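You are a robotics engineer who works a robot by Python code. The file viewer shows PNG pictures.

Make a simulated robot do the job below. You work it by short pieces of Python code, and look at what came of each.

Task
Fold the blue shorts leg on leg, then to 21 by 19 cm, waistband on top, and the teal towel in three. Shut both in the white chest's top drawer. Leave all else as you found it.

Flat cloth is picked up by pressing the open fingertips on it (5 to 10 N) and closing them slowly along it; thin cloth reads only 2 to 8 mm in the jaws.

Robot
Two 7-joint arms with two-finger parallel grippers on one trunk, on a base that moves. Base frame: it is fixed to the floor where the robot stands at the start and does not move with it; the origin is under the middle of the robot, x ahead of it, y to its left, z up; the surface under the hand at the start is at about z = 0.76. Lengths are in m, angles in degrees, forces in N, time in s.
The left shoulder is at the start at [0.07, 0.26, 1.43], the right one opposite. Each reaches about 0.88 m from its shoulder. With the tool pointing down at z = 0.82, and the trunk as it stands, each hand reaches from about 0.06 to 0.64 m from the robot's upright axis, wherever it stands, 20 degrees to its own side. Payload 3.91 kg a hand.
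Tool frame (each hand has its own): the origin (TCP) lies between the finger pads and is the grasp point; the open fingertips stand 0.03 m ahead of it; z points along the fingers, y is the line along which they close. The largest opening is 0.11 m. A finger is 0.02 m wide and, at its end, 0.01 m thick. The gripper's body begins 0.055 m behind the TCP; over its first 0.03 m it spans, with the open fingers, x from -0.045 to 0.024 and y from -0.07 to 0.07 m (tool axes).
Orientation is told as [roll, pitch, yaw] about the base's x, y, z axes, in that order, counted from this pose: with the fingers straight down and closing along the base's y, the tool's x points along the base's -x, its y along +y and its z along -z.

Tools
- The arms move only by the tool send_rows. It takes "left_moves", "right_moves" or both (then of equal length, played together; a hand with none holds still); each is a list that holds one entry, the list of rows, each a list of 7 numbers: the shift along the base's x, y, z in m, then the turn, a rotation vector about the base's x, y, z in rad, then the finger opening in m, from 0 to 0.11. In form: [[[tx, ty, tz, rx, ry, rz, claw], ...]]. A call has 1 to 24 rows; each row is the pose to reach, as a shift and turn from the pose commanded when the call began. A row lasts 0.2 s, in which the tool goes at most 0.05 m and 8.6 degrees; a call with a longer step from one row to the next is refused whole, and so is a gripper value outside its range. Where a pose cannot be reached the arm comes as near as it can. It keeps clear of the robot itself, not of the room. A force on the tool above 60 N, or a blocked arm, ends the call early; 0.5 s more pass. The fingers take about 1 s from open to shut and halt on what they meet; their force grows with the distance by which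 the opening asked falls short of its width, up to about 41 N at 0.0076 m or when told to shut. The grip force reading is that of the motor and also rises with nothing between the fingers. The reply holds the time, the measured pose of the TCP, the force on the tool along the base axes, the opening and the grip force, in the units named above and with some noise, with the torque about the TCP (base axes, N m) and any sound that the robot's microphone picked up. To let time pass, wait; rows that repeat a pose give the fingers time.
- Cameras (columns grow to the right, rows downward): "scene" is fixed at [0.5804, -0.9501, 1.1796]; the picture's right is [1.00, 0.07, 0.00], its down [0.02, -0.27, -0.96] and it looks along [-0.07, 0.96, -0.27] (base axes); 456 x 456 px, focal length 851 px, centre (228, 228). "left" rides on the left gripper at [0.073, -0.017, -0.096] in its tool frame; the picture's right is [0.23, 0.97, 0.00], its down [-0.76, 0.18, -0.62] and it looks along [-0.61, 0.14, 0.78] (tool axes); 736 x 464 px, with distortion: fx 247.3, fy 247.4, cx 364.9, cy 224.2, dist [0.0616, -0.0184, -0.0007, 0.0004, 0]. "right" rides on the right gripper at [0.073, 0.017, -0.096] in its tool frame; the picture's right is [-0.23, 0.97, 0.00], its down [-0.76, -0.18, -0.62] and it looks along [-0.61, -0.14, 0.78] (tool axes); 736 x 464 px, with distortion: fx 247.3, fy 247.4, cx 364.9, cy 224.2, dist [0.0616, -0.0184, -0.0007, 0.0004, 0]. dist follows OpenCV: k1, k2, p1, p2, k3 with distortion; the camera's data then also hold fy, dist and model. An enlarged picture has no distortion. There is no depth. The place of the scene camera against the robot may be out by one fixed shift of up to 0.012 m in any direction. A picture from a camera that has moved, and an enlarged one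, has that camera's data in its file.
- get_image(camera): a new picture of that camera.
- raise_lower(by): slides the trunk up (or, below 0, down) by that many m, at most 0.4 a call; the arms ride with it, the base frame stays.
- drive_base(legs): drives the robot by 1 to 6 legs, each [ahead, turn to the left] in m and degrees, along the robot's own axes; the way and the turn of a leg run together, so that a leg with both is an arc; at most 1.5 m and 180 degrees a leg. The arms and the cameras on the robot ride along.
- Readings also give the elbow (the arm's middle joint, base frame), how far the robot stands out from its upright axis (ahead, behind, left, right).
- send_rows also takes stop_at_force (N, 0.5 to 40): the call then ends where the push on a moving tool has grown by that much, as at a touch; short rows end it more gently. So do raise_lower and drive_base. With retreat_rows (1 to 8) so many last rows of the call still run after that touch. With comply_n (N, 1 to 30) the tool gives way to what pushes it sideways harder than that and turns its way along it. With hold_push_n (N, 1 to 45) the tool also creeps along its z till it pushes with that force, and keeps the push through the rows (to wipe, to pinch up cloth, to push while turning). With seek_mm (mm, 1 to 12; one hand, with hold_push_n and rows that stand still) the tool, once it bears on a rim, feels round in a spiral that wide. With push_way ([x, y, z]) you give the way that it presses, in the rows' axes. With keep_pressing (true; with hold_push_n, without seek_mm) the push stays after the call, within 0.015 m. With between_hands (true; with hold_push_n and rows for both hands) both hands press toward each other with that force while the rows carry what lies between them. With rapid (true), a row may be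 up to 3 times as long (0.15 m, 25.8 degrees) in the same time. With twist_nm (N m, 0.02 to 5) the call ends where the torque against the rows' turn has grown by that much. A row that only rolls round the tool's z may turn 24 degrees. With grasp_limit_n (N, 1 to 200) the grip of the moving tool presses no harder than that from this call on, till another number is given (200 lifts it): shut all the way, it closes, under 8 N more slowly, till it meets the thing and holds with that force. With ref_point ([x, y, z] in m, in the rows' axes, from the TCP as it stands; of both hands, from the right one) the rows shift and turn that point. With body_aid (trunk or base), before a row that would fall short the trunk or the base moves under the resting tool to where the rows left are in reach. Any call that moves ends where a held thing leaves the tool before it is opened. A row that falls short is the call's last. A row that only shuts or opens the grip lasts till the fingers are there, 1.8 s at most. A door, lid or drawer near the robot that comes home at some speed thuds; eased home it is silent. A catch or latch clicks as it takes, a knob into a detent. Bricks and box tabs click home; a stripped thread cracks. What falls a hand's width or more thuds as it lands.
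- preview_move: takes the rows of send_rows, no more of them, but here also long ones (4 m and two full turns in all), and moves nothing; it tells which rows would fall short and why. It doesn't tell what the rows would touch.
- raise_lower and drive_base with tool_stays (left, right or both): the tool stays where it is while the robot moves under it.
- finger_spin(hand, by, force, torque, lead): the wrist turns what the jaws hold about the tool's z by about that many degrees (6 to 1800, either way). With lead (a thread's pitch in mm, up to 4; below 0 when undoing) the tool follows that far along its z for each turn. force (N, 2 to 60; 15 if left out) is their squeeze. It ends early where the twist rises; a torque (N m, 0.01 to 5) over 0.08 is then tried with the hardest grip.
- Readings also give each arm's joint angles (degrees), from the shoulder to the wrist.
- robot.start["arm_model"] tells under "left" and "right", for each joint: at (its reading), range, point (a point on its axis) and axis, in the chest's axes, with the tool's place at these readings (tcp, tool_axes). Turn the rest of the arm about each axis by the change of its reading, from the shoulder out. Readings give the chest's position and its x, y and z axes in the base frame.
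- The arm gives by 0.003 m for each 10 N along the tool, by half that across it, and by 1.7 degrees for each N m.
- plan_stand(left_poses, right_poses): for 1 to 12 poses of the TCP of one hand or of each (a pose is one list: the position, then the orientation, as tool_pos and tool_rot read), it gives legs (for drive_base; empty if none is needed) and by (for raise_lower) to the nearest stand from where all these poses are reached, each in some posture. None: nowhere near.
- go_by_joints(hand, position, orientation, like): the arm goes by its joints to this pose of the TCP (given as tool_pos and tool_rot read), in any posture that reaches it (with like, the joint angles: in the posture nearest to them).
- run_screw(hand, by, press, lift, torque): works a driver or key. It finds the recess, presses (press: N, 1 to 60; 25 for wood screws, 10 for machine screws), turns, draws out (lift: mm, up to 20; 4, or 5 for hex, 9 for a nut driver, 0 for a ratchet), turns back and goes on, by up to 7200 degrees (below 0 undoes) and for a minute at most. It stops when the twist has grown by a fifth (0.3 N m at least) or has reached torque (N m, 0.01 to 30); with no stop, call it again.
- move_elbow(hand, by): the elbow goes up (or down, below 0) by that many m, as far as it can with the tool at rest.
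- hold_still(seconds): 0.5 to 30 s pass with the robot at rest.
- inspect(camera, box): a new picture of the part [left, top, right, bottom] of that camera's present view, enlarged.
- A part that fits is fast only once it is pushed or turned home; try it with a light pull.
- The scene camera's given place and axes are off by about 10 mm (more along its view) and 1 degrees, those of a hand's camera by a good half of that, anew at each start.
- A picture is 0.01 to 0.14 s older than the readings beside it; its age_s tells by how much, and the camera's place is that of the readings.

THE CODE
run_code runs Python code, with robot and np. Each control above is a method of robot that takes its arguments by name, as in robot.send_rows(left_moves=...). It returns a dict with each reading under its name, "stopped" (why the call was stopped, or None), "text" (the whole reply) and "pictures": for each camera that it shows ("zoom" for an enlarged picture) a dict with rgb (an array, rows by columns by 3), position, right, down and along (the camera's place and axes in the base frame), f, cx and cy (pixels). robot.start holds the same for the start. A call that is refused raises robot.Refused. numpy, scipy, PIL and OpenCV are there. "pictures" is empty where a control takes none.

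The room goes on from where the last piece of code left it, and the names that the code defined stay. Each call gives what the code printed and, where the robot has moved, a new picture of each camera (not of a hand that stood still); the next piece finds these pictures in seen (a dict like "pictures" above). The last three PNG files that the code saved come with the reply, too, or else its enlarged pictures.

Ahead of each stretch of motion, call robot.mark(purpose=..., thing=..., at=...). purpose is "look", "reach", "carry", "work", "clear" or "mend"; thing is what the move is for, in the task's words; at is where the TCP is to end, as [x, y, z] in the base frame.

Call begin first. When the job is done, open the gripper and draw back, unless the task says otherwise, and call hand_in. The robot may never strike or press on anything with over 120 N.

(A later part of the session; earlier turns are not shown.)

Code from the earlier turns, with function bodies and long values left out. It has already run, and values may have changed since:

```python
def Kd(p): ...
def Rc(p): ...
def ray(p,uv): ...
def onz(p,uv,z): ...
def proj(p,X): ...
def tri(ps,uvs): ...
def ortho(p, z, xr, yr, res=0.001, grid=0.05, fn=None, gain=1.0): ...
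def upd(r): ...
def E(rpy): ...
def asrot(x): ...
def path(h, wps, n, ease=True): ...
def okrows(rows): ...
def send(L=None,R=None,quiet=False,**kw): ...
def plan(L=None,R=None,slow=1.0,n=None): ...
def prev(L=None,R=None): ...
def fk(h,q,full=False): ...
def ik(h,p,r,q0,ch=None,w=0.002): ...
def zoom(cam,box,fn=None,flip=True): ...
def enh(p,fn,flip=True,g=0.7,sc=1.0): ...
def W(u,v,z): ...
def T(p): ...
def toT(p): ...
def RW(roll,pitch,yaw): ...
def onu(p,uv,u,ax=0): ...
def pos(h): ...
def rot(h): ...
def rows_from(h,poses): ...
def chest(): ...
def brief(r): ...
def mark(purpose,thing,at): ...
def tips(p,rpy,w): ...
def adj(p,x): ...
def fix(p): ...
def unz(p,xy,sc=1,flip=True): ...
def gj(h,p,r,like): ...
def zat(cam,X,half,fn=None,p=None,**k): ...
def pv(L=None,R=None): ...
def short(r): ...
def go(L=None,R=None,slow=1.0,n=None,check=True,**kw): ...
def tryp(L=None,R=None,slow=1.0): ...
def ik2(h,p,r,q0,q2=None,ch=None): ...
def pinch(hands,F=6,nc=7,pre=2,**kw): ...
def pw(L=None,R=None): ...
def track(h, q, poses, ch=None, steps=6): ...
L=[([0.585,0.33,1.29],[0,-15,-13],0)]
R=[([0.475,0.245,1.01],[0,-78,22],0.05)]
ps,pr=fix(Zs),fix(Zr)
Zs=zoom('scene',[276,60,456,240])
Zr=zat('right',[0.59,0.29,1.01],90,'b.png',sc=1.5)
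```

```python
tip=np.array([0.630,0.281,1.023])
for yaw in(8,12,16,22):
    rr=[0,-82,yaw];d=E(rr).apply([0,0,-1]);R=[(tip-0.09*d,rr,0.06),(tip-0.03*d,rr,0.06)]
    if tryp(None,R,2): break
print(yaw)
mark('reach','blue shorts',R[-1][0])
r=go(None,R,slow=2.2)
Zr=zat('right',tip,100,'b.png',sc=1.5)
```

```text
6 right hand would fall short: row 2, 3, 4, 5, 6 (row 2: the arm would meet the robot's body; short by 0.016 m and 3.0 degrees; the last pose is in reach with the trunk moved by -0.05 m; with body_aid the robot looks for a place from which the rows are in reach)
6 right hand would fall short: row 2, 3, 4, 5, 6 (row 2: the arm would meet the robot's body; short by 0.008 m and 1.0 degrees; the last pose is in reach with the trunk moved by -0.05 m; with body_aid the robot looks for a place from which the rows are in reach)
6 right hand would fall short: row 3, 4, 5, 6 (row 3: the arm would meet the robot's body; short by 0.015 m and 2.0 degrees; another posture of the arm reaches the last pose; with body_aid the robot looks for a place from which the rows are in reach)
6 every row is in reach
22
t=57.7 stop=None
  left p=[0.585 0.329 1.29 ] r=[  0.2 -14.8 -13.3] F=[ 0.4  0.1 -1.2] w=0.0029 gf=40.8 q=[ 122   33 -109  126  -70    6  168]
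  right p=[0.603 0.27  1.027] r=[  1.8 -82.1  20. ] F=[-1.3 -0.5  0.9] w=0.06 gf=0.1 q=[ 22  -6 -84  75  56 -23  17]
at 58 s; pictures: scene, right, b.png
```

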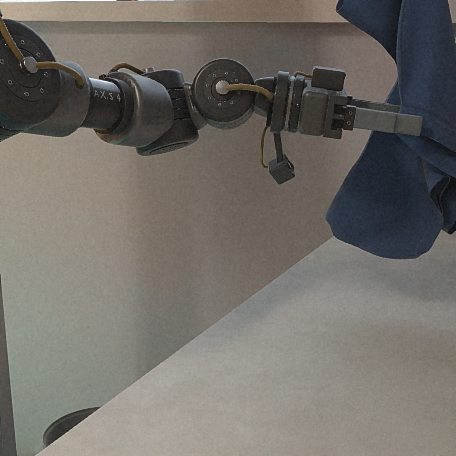

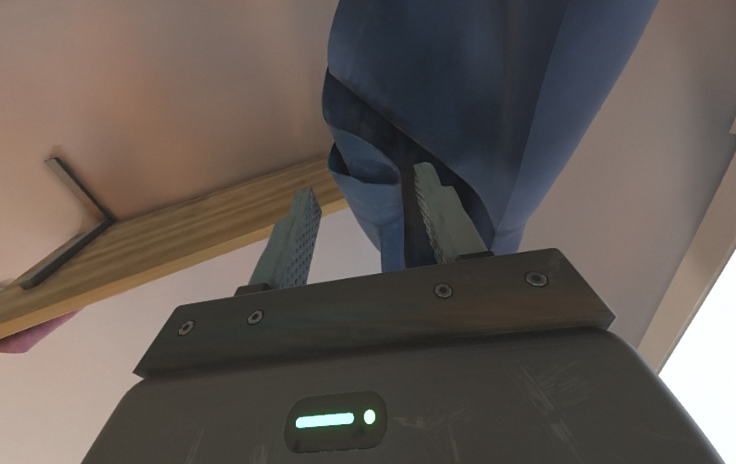

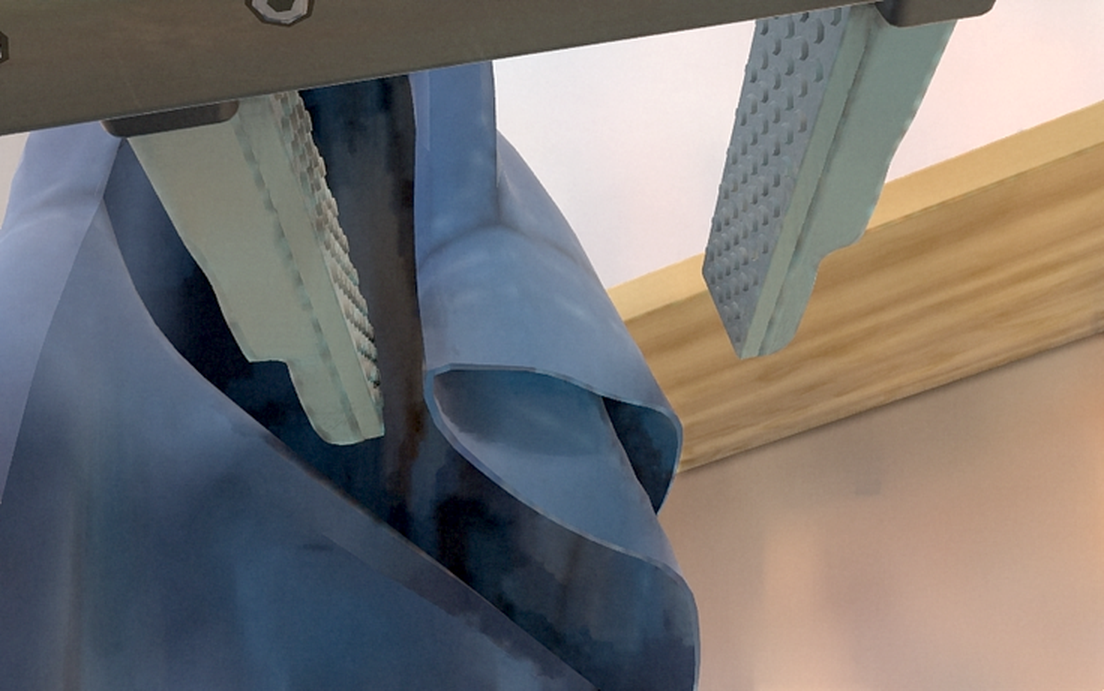

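```python
mark('work','blue shorts',pos('right'))
r=send(None,[(pos('right'),rot('right'),x) for x in(0.045,0.03,0.015,0.0,0.0)])
def tipof(h): return pos(h)+rot(h).apply([0,0,-0.03])
def at(tip,r,g,d=0.03): return (np.array(tip,float)-asrot(r).apply([0,0,-d]),r,g)
print(tipof('left'),tipof('right'),np.linalg.norm(tipof('left')-tipof('right')))
Zr=zat('right',tip,100,'b.png',sc=1.5)
```

```text
t=60.0 stop=None
  left p=[0.585 0.33  1.29 ] r=[  0.2 -14.8 -13.3] F=[ 0.6  0.2 -1.2] w=0.0029 gf=40.8 q=[ 122   33 -109  126  -70    6  168]
  right p=[0.603 0.271 1.028] r=[  1.7 -81.9  20.2] F=[-1.4 -0.6  0.8] w=0.0032 gf=41.4 q=[ 22  -6 -84  75  56 -24  17]
[0.592 0.328 1.261] [0.631 0.282 1.024] 0.24485069763054904
at 60 s; pictures: scene, right, b.png
```

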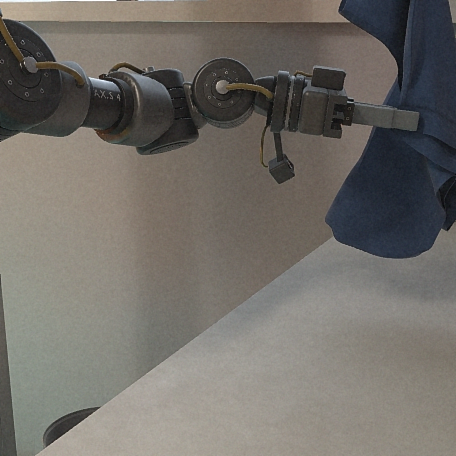

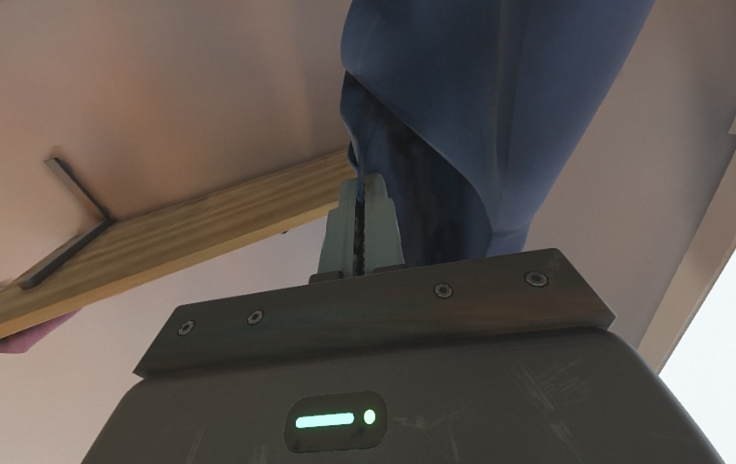

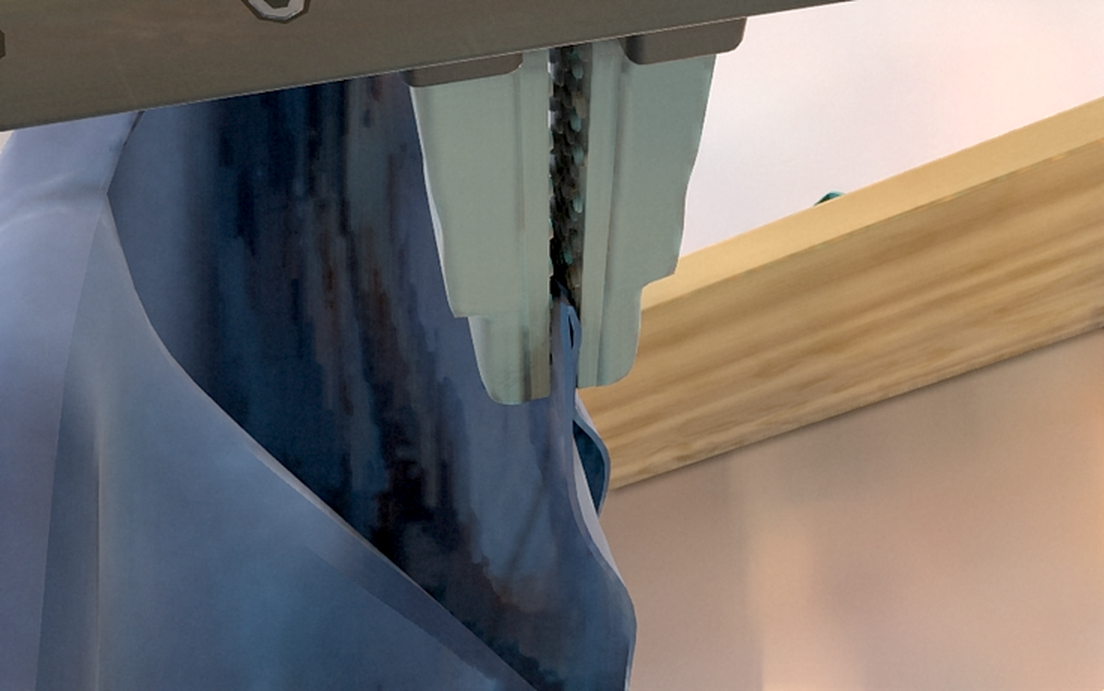

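```python
L=[at([0.586,0.325,1.24],[0,-15,-55],0),at([0.575,0.30,1.20],[0,-15,-90],0)]
R=[at([0.60,0.16,1.08],[0,-65,58],0),at([0.575,0.07,1.17],[0,-25,90],0)]
if tryp(L,R,1.5):
    mark('work','blue shorts',R[-1][0])
    r=go(L,R,slow=1.5)
```

```text
16 every row is in reach
t=64.9 stop=None
  left p=[0.575 0.308 1.229] r=[  0.  -15.5 -89.9] F=[-0.1  0.3  0. ] w=0.0029 gf=41.1 q=[ 112   37 -111  118  -59   14   83]
  right p=[0.575 0.057 1.196] r=[  0.  -25.   89.9] F=[-0.2  0.5 -1.3] w=0.0032 gf=41.0 q=[ 90  28 -88 114 -67   2  86]
at 65 s; pictures: scene, right, left
```

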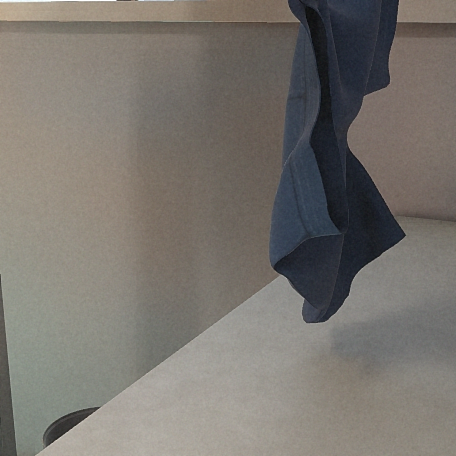

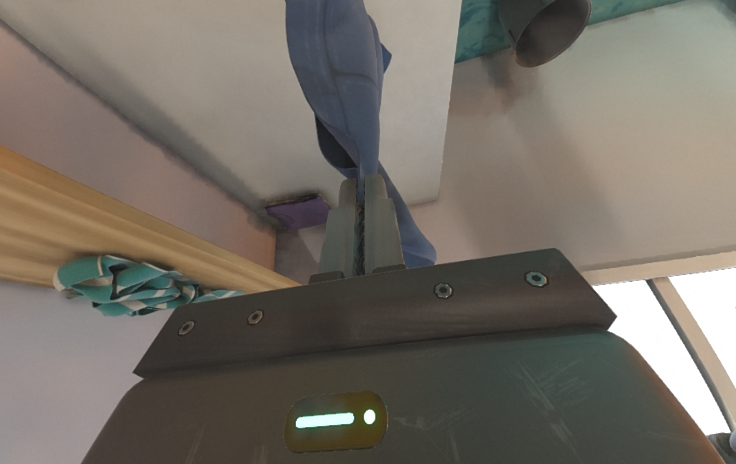

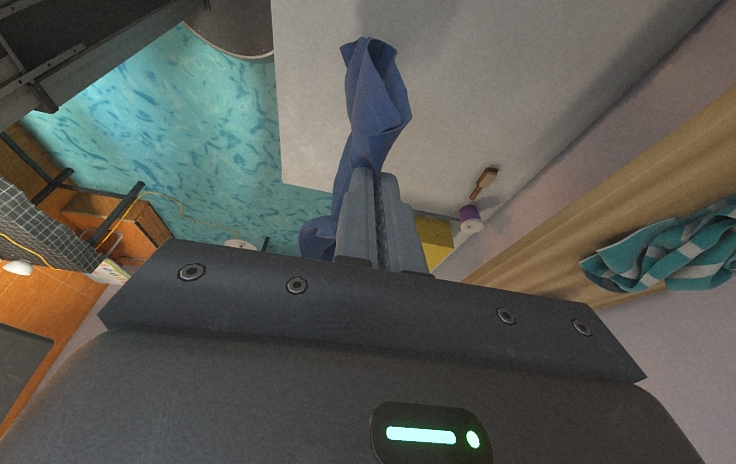

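```python
PT2=dict(seen)
Zs=zoom('scene',[150,0,456,340]);enh(Zs,'a.png',False,sc=2,g=0.5)
Zr=zoom('right',[200,0,560,290]);enh(Zr,'b.png',sc=1.5,g=0.6)
Zl=zoom('left',[200,20,560,290]);enh(Zl,'c.png',sc=1.5,g=0.6)
```

```text
at 69 s; pictures: a.png, b.png, c.png
```

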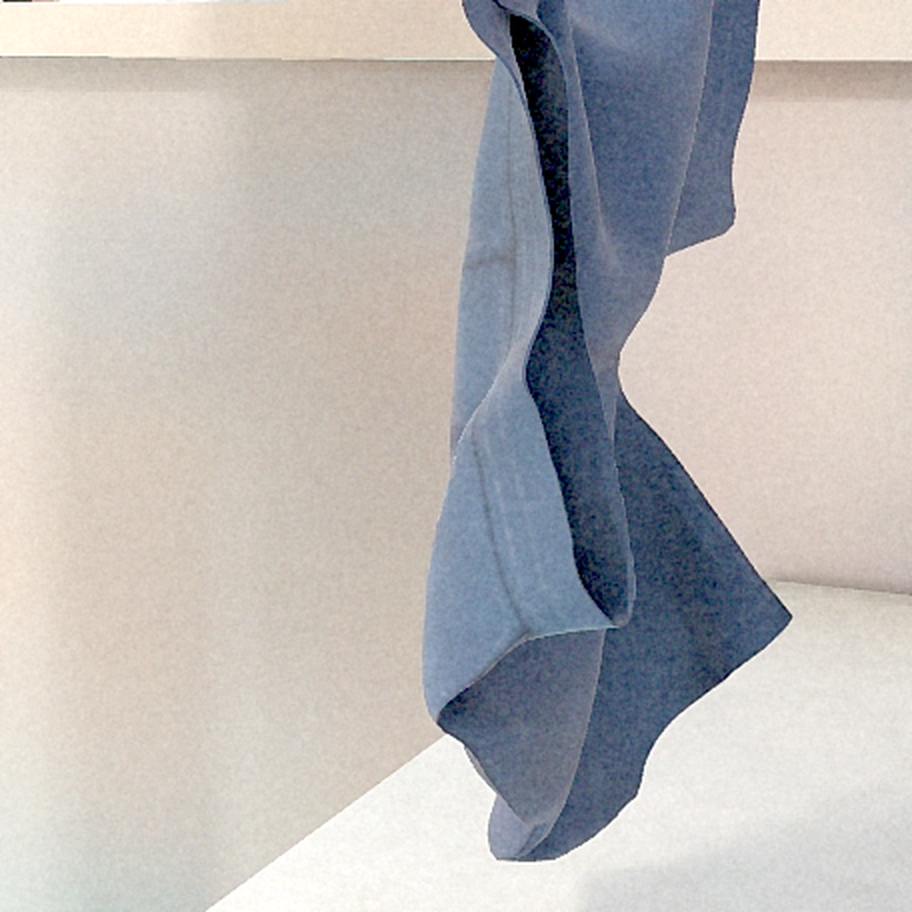

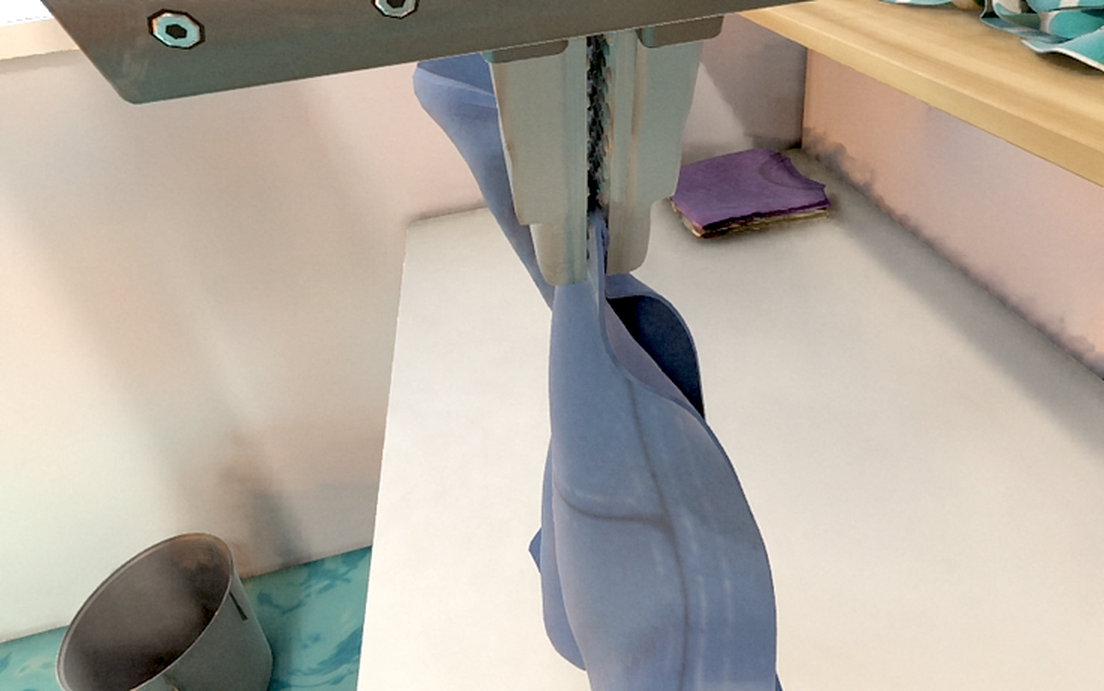

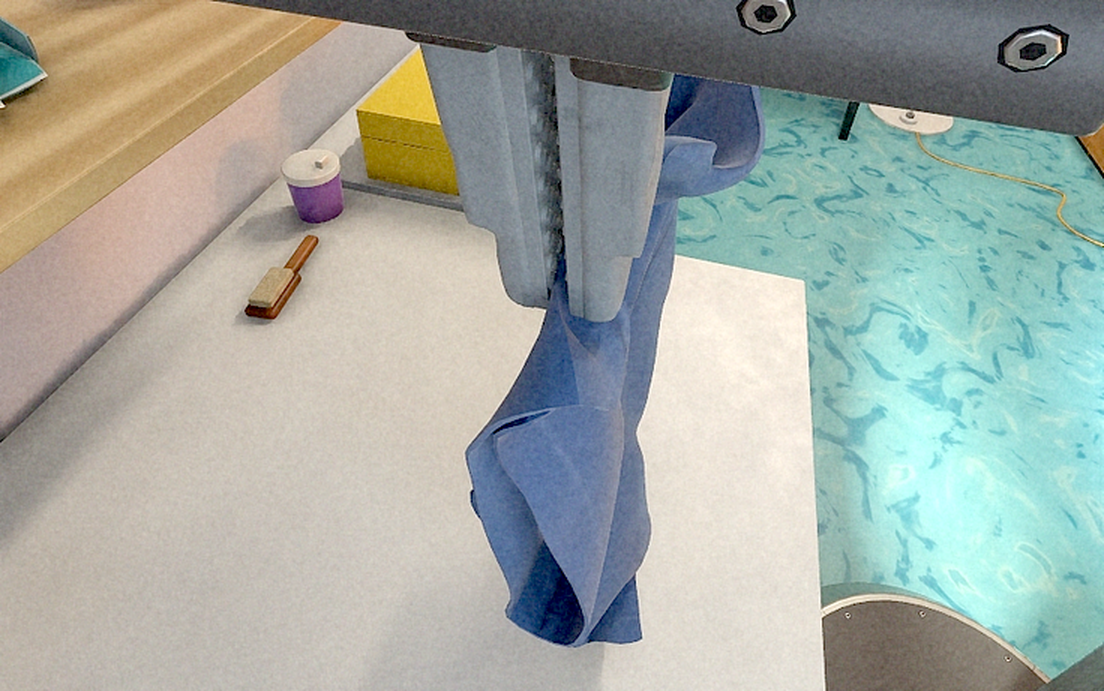

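```python
L=[at([0.575,0.34,1.20],[0,-5,-90],0)];R=[at([0.575,0.03,1.165],[0,-10,90],0)]
mark('work','blue shorts',R[-1][0])
pl,n=plan(L,R,n=14)
print(pv(pl['left'],pl['right']))
r=send(pl['left'],pl['right'],stop_at_force=2.5)
print(tipof('left'),tipof('right'),np.linalg.norm(tipof('left')-tipof('right')))
```

```text
every row is in reach
t=71.7 stop=stopped in row 11 (left hand): the force on the tool changed by as much as was asked; the commanded pose now lies on the row's line, as far along as the tool got
  left p=[0.575 0.331 1.23 ] r=[ -0.2  -7.4 -90. ] F=[-0.2 -1.1 -0.5] w=0.0029 gf=41.4 q=[ 115   34 -114  118  -64   15   84]
  right p=[0.576 0.034 1.195] r=[ -0.1 -14.1  90. ] F=[-0.5  1.6 -1.1] w=0.0032 gf=40.9 q=[ 98  24 -97 113 -70   5  90]
[0.575 0.327 1.2  ] [0.576 0.041 1.166] 0.28790125657926413
at 72 s; pictures: scene, right, left
```

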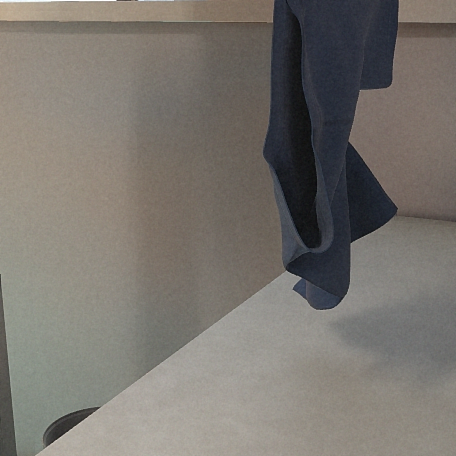

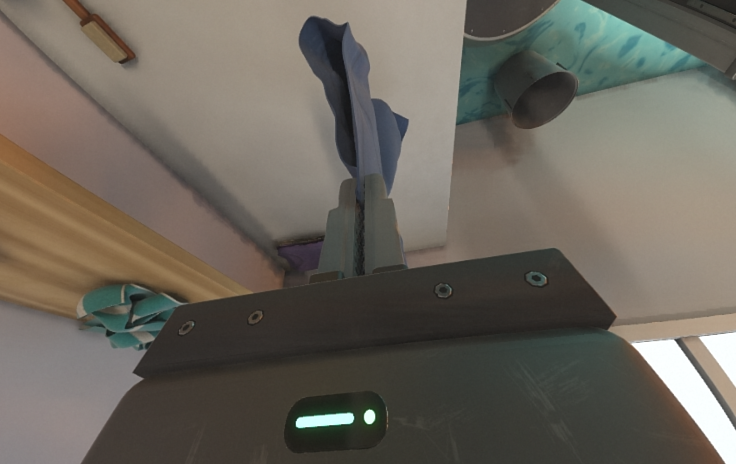

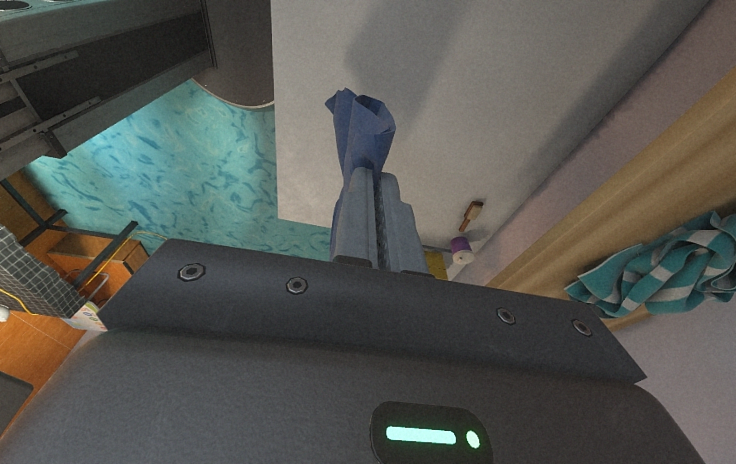

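```python
def RL(t,p=-7): return E([0,t,0])*E([0,p,-90])
def RR(t,p=-12): return E([0,t,0])*E([0,p,90])
vL,vR=0.325,0.043
L=[at([0.44,vL,1.195],RL(22),0),at([0.355,vL,1.15],RL(30),0),at([0.35,vL,1.03],RL(30),0)]
R=[at([0.44,vR,1.155],RR(22),0),at([0.355,vR,1.11],RR(30),0),at([0.35,vR,0.99],RR(30),0)]
L2=[at([0.46,vL,0.93],RL(25),0),at([0.62,vL,0.89],RL(10),0),at([0.74,vL,0.89],RL(-12),0)]
R2=[at([0.43,vR,0.905],RR(25),0),at([0.58,vR,0.88],RR(10),0),at([0.70,vR,0.88],RR(-12),0)]
tryp(L,R,2);tryp(L+L2,R+R2,2)
```

```text
14 every row is in reach
31 every row is in reach
at 74 s; pictures: scene
```

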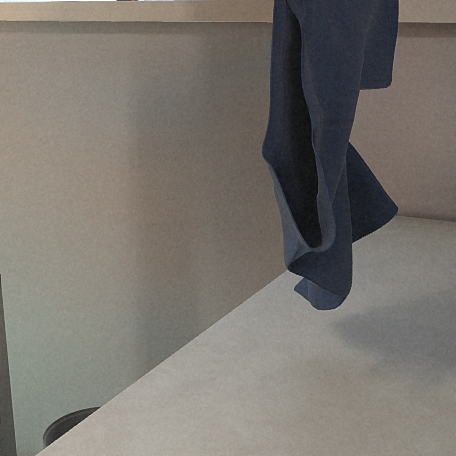

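```python
mark('work','blue shorts',R2[-1][0])
r=go(L+L2,R+R2,n=44)
Zs=zoom('scene',[130,160,456,456]);enh(Zs,'a.png',False,sc=2,g=0.6)
```

```text
t=83.3 stop=None
  left p=[0.734 0.329 0.919] r=[ 12.1  -6.9 -91.4] F=[ 0.1 -0.4 -0.4] w=0.0029 gf=40.3 q=[  76   16 -123   60  -38    0   49]
  right p=[0.694 0.037 0.909] r=[-11.9 -11.7  92.5] F=[-0.1  0.8 -0.4] w=0.0032 gf=41.0 q=[  71   11 -113   65  -41   -9   52]
at 83 s; pictures: scene, right, left, a.png
```

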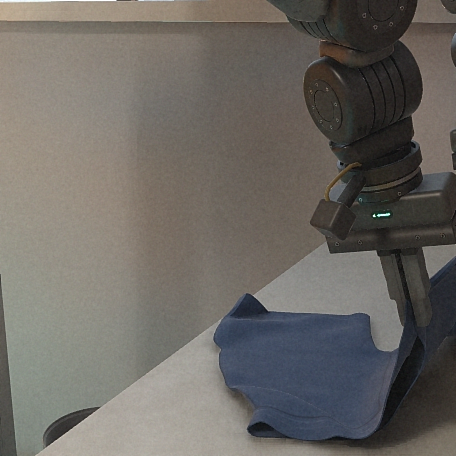

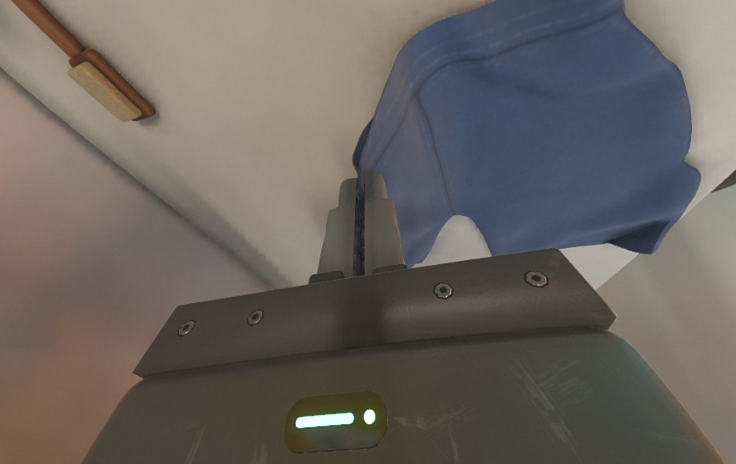

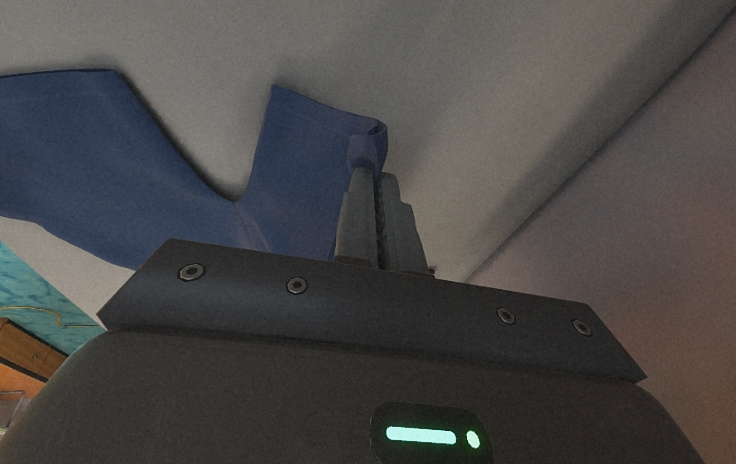

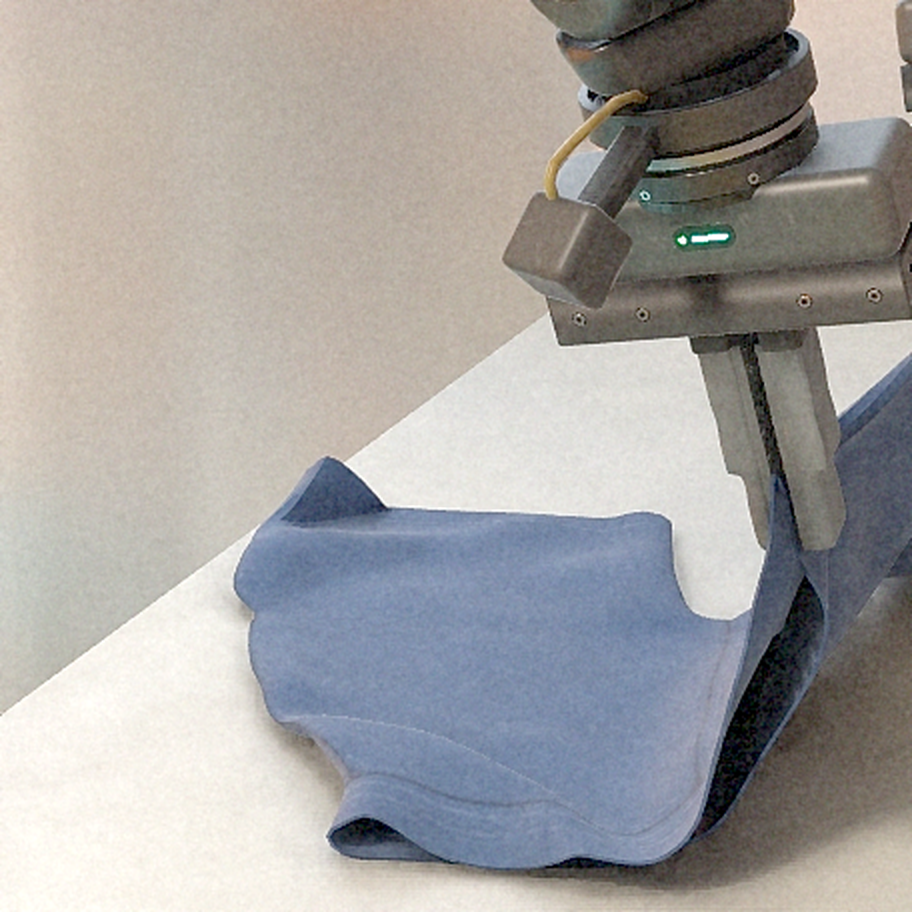

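```python
P4={c:fix(seen[c]) for c in seen}
for c,f in(('left','a.png'),('right','b.png')): ortho(P4[c],0.765,(0.36,0.80),(-0.04,0.46),0.0006,0.02,f,1.4)
ortho(fix(Zs),0.765,(0.36,0.80),(-0.04,0.46),0.0006,0.02,'c.png',1.4);
```

```text
at 83 s; pictures: a.png, b.png, c.png
```

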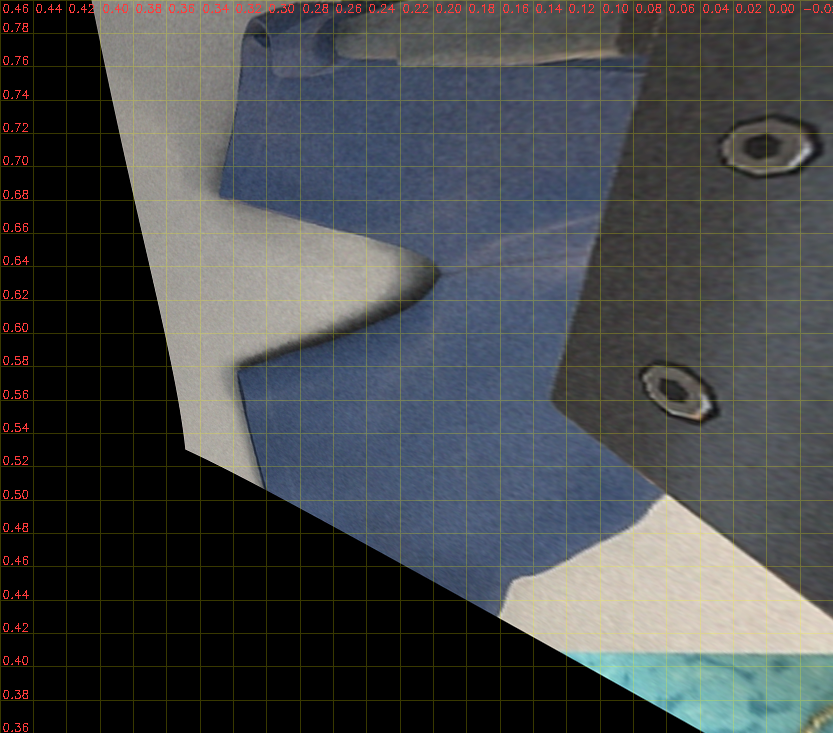

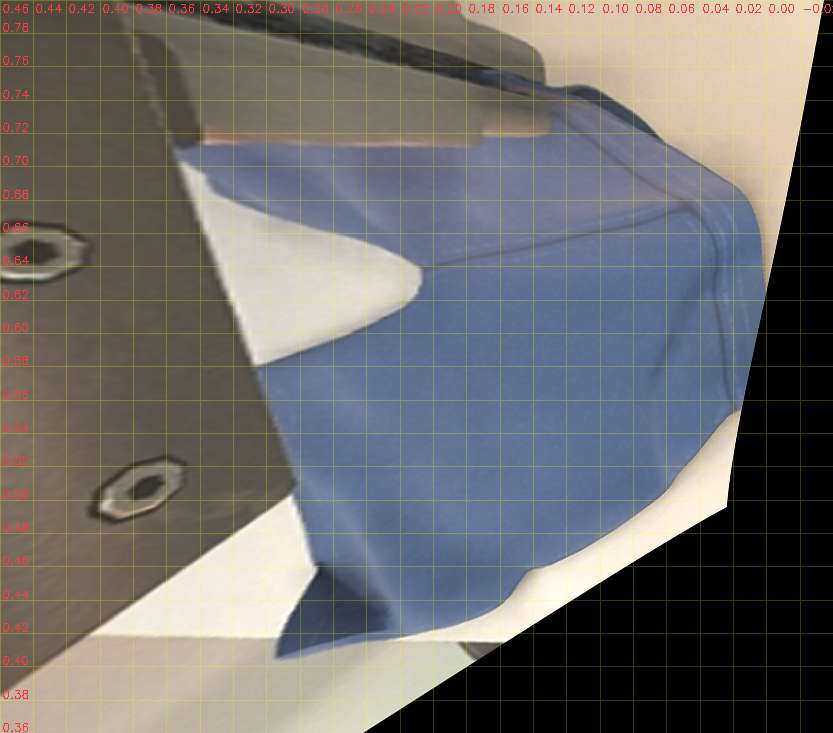

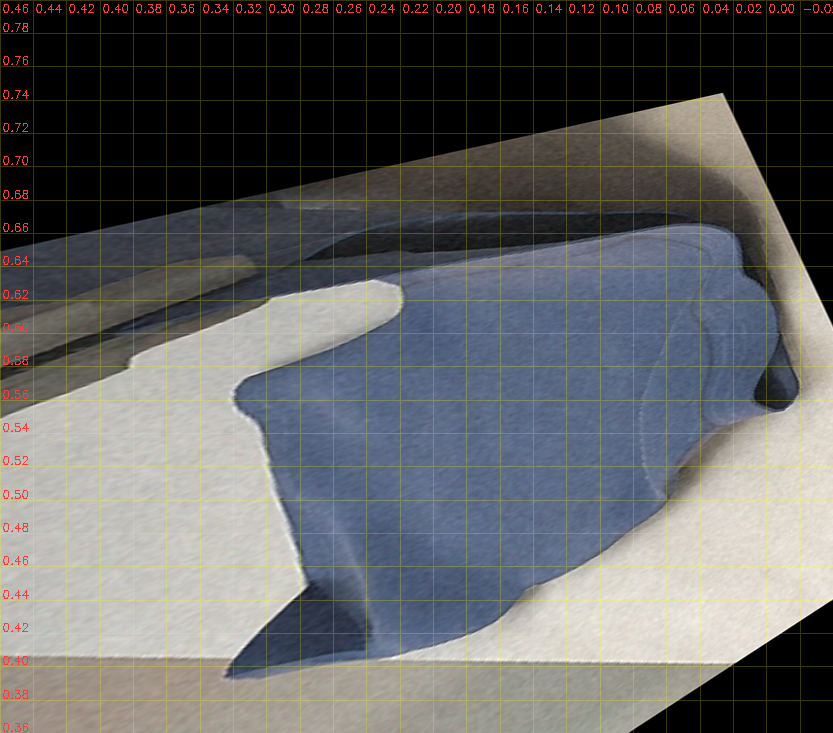

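```python
Zs=zoom('scene',[200,275,300,375]);enh(Zs,'a.png',False,sc=2,g=0.6)
Zr=zoom('right',[560,130,736,280]);enh(Zr,'b.png',sc=1.5,g=0.6)
Zr2=zoom('right',[400,0,720,200]);enh(Zr2,'c.png',sc=1.5,g=0.6)
```

```text
at 84 s; pictures: a.png, b.png, c.png
```

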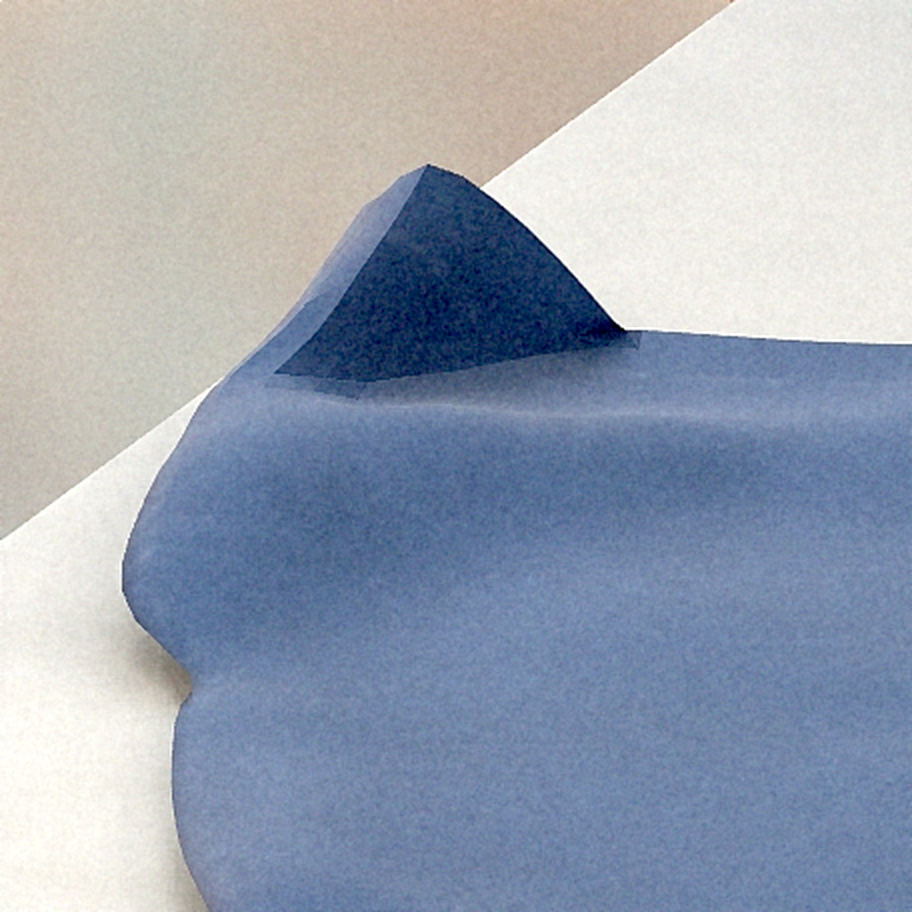

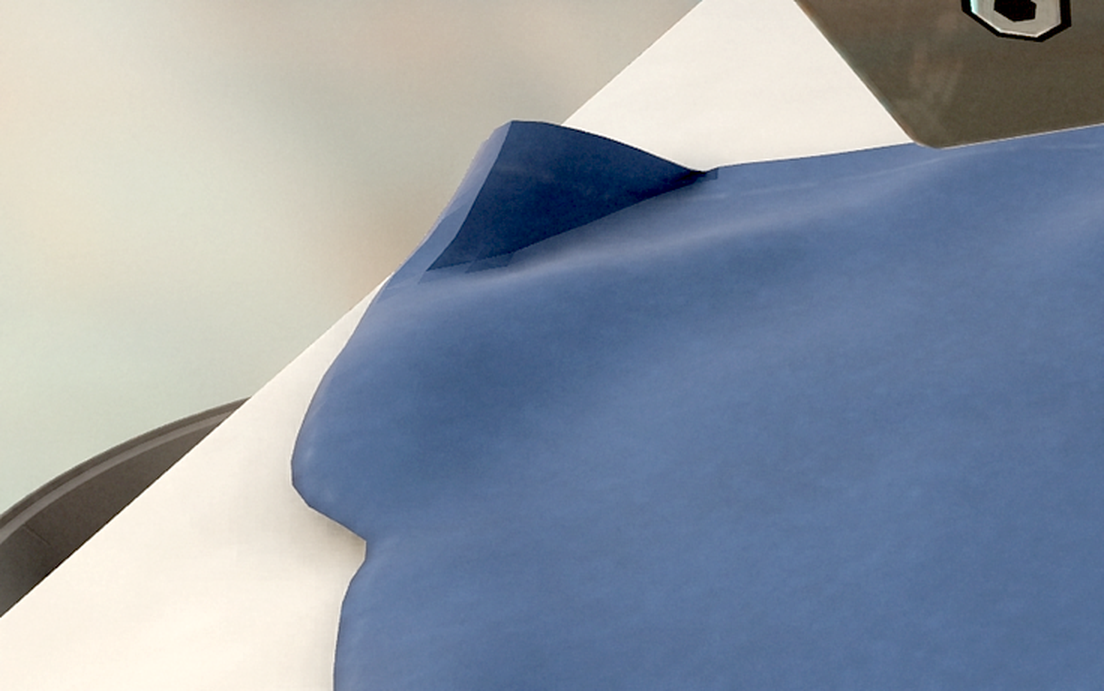

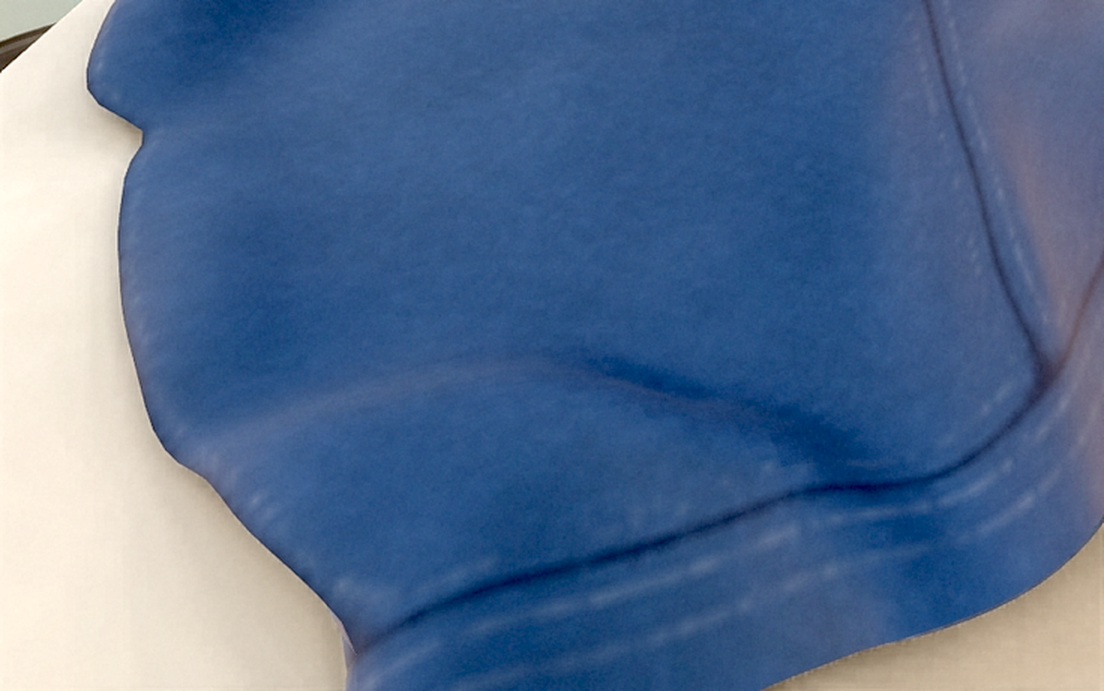

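```python
mark('work','blue shorts',pos('left'))
r=upd(robot.raise_lower(by=-0.17,tool_stays='both'));brief(r)
L=[at([0.785,0.322,0.84],RL(-10),0),at([0.812,0.320,0.785],RL(-8),0)]
R=[at([0.73,0.043,0.835],RR(-5),0),at([0.752,0.043,0.785],RR(0),0)]
if tryp(L+[at([0.83,0.32,0.79],RL(-10),0)],R+[at([0.775,0.043,0.79],RR(0),0)],2):
    mark('work','blue shorts',L[-1][0])
    r=go(L,R,n=8)
```

```text
t=86.7 stop=None
  left p=[0.734 0.328 0.92 ] r=[ 12.   -6.9 -91.4] F=[ 0.2 -0.5 -0.4] w=0.0029 gf=40.4 q=[  95   23 -119   82  -51    2   59]
  right p=[0.694 0.037 0.91 ] r=[-11.9 -11.8  92.5] F=[ 0.1  0.9 -0.4] w=0.0032 gf=41.4 q=[  88   18 -108   86  -56   -7   67]
6 every row is in reach
t=88.9 stop=None
  left p=[0.808 0.324 0.814] r=[  8.1  -7.1 -91.2] F=[-0.8 -0.4 -0.2] w=0.0029 gf=40.9 q=[  78    3 -129   28  -46   28   43]
  right p=[0.753 0.037 0.814] r=[ -0.5 -11.9  90. ] F=[ 0.3  0.6 -0.3] w=0.0032 gf=40.6 q=[  78    0 -117   37  -54   21   46]
at 89 s; pictures: scene, right, left
```

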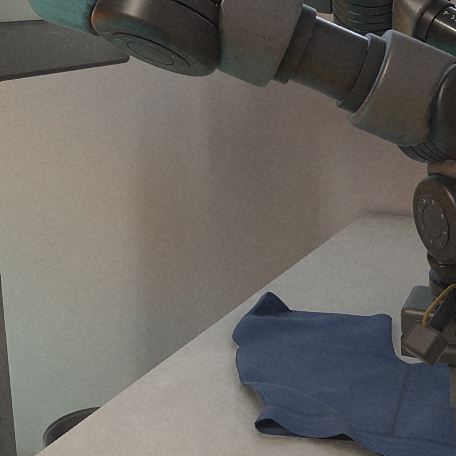

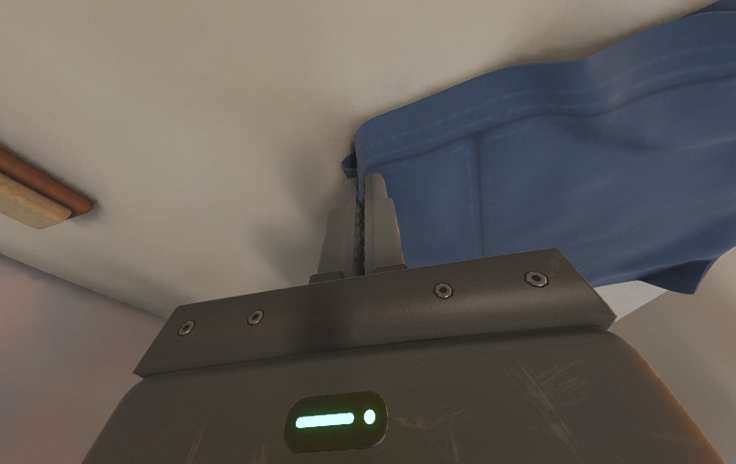

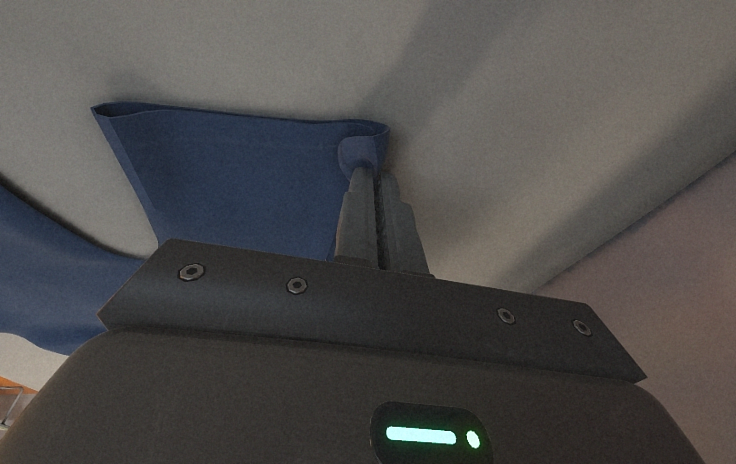

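```python
mark('clear','blue shorts',[0.60,0.36,0.98])
r=send([(pos('left'),rot('left'),x) for x in(0.012,0.024,0.03)],[(pos('right'),rot('right'),x) for x in(0.012,0.024,0.03)],quiet=True)
L=[at([0.828,0.324,0.795],RL(-12),0.03),at([0.79,0.34,0.87],RL(-15),0.04),at([0.60,0.40,0.97],RL(0,0),0.06)]
R=[at([0.775,0.043,0.795],RR(-3),0.03),at([0.75,0.02,0.87],RR(-8),0.04),at([0.60,-0.05,0.97],RR(0,0),0.06)]
r=go(L,R,slow=1.6)
P5={c:fix(robot.get_image(camera=c)['pictures'][c]) for c in('left','right')}
for c,f in(('left','a.png'),('right','b.png')): ortho(P5[c],0.765,(0.38,0.90),(-0.08,0.46),0.0006,0.02,f,1.4)
```

```text
t=93.1 stop=None
  left p=[0.6 0.4 1. ] r=[  0.2   0.  -89.9] F=[-0.4  0.1 -0.3] w=0.0598 gf=0.0 q=[ 108   36 -118  110  -69    8   72]
  right p=[ 0.599 -0.05   1.001] r=[-0.2 -0.1 90.1] F=[0.1 0.4 0.4] w=0.0601 gf=0.1 q=[ 105   24 -112  109  -71    7   83]
at 93 s; pictures: scene, right, left, a.png, b.png
```

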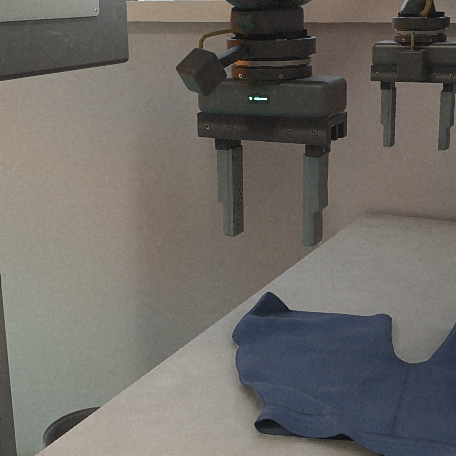

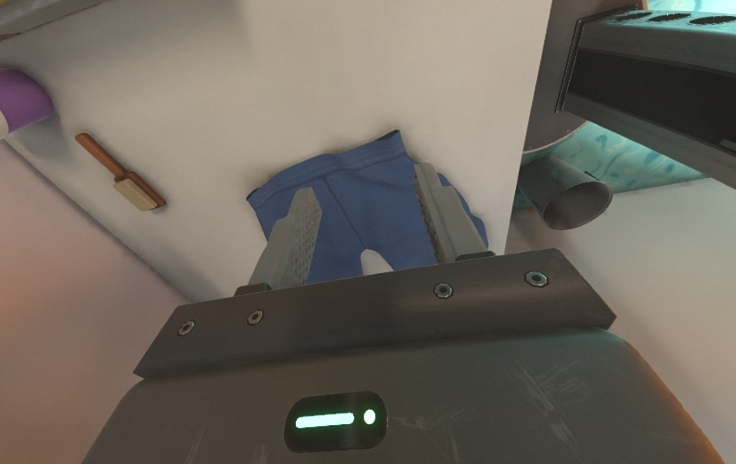

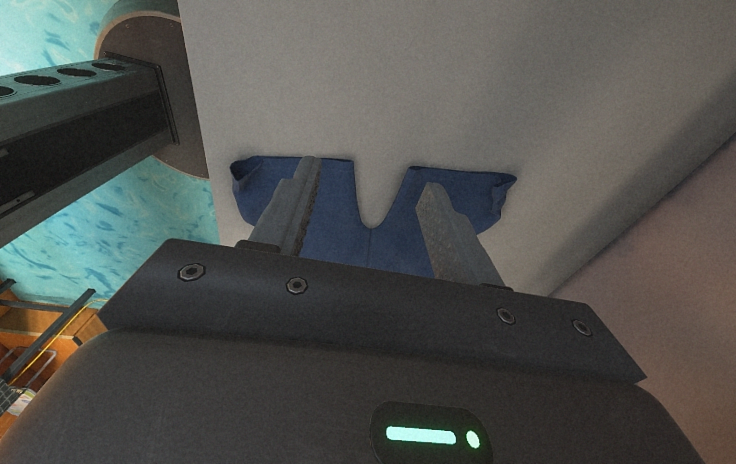

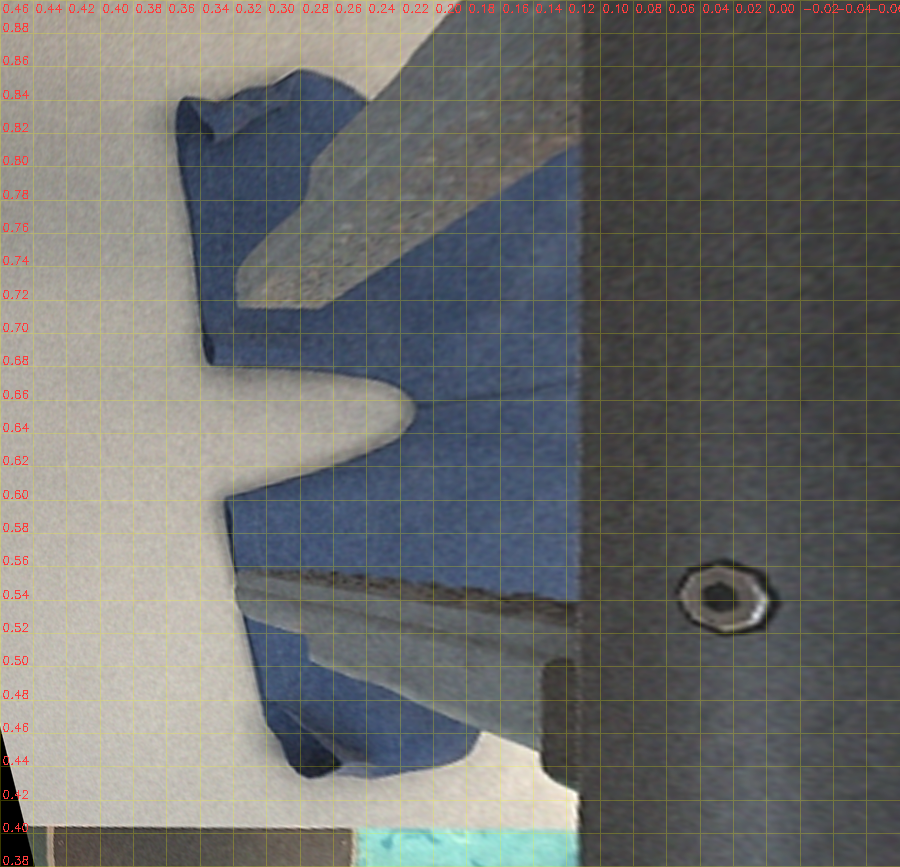

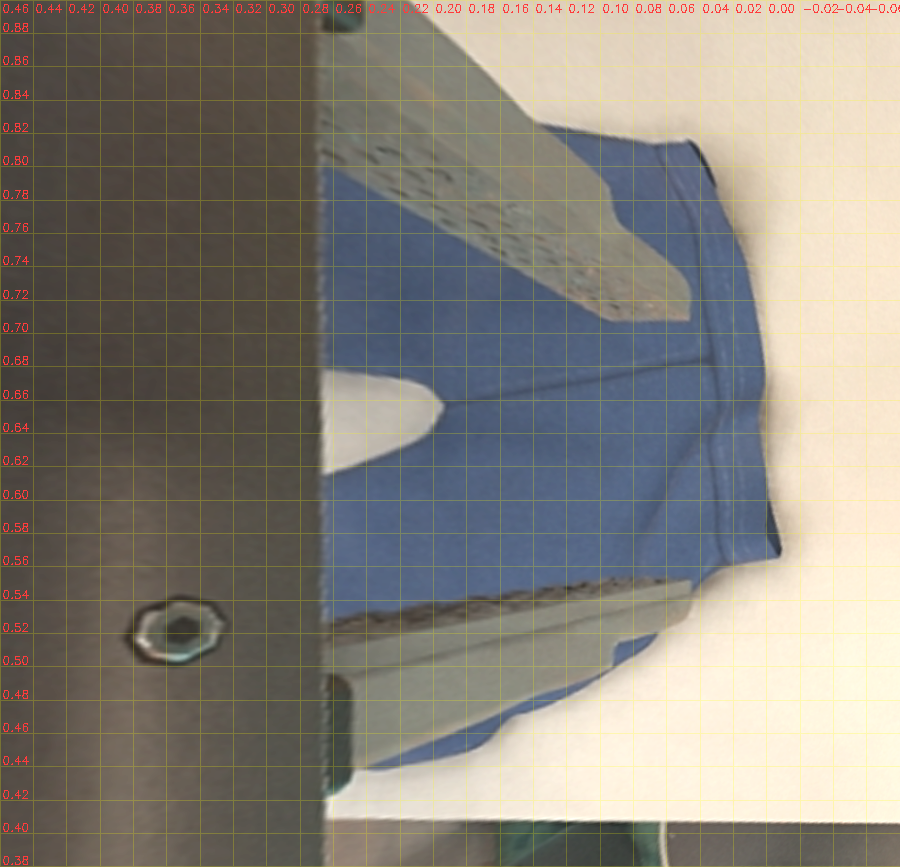

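```python
z=zat('left',[0.835,0.32,0.77],39);enh(z,'a.png',sc=1.5,g=0.6);ZC1=z
z=zat('left',[0.45,0.27,0.77],39);enh(z,'b.png',sc=1.5,g=0.6);ZC2=z
z=zat('right',[0.57,0.02,0.77],39);enh(z,'c.png',sc=1.5,g=0.6);ZW2=z
```

```text
at 93 s; pictures: a.png, b.png, c.png
```

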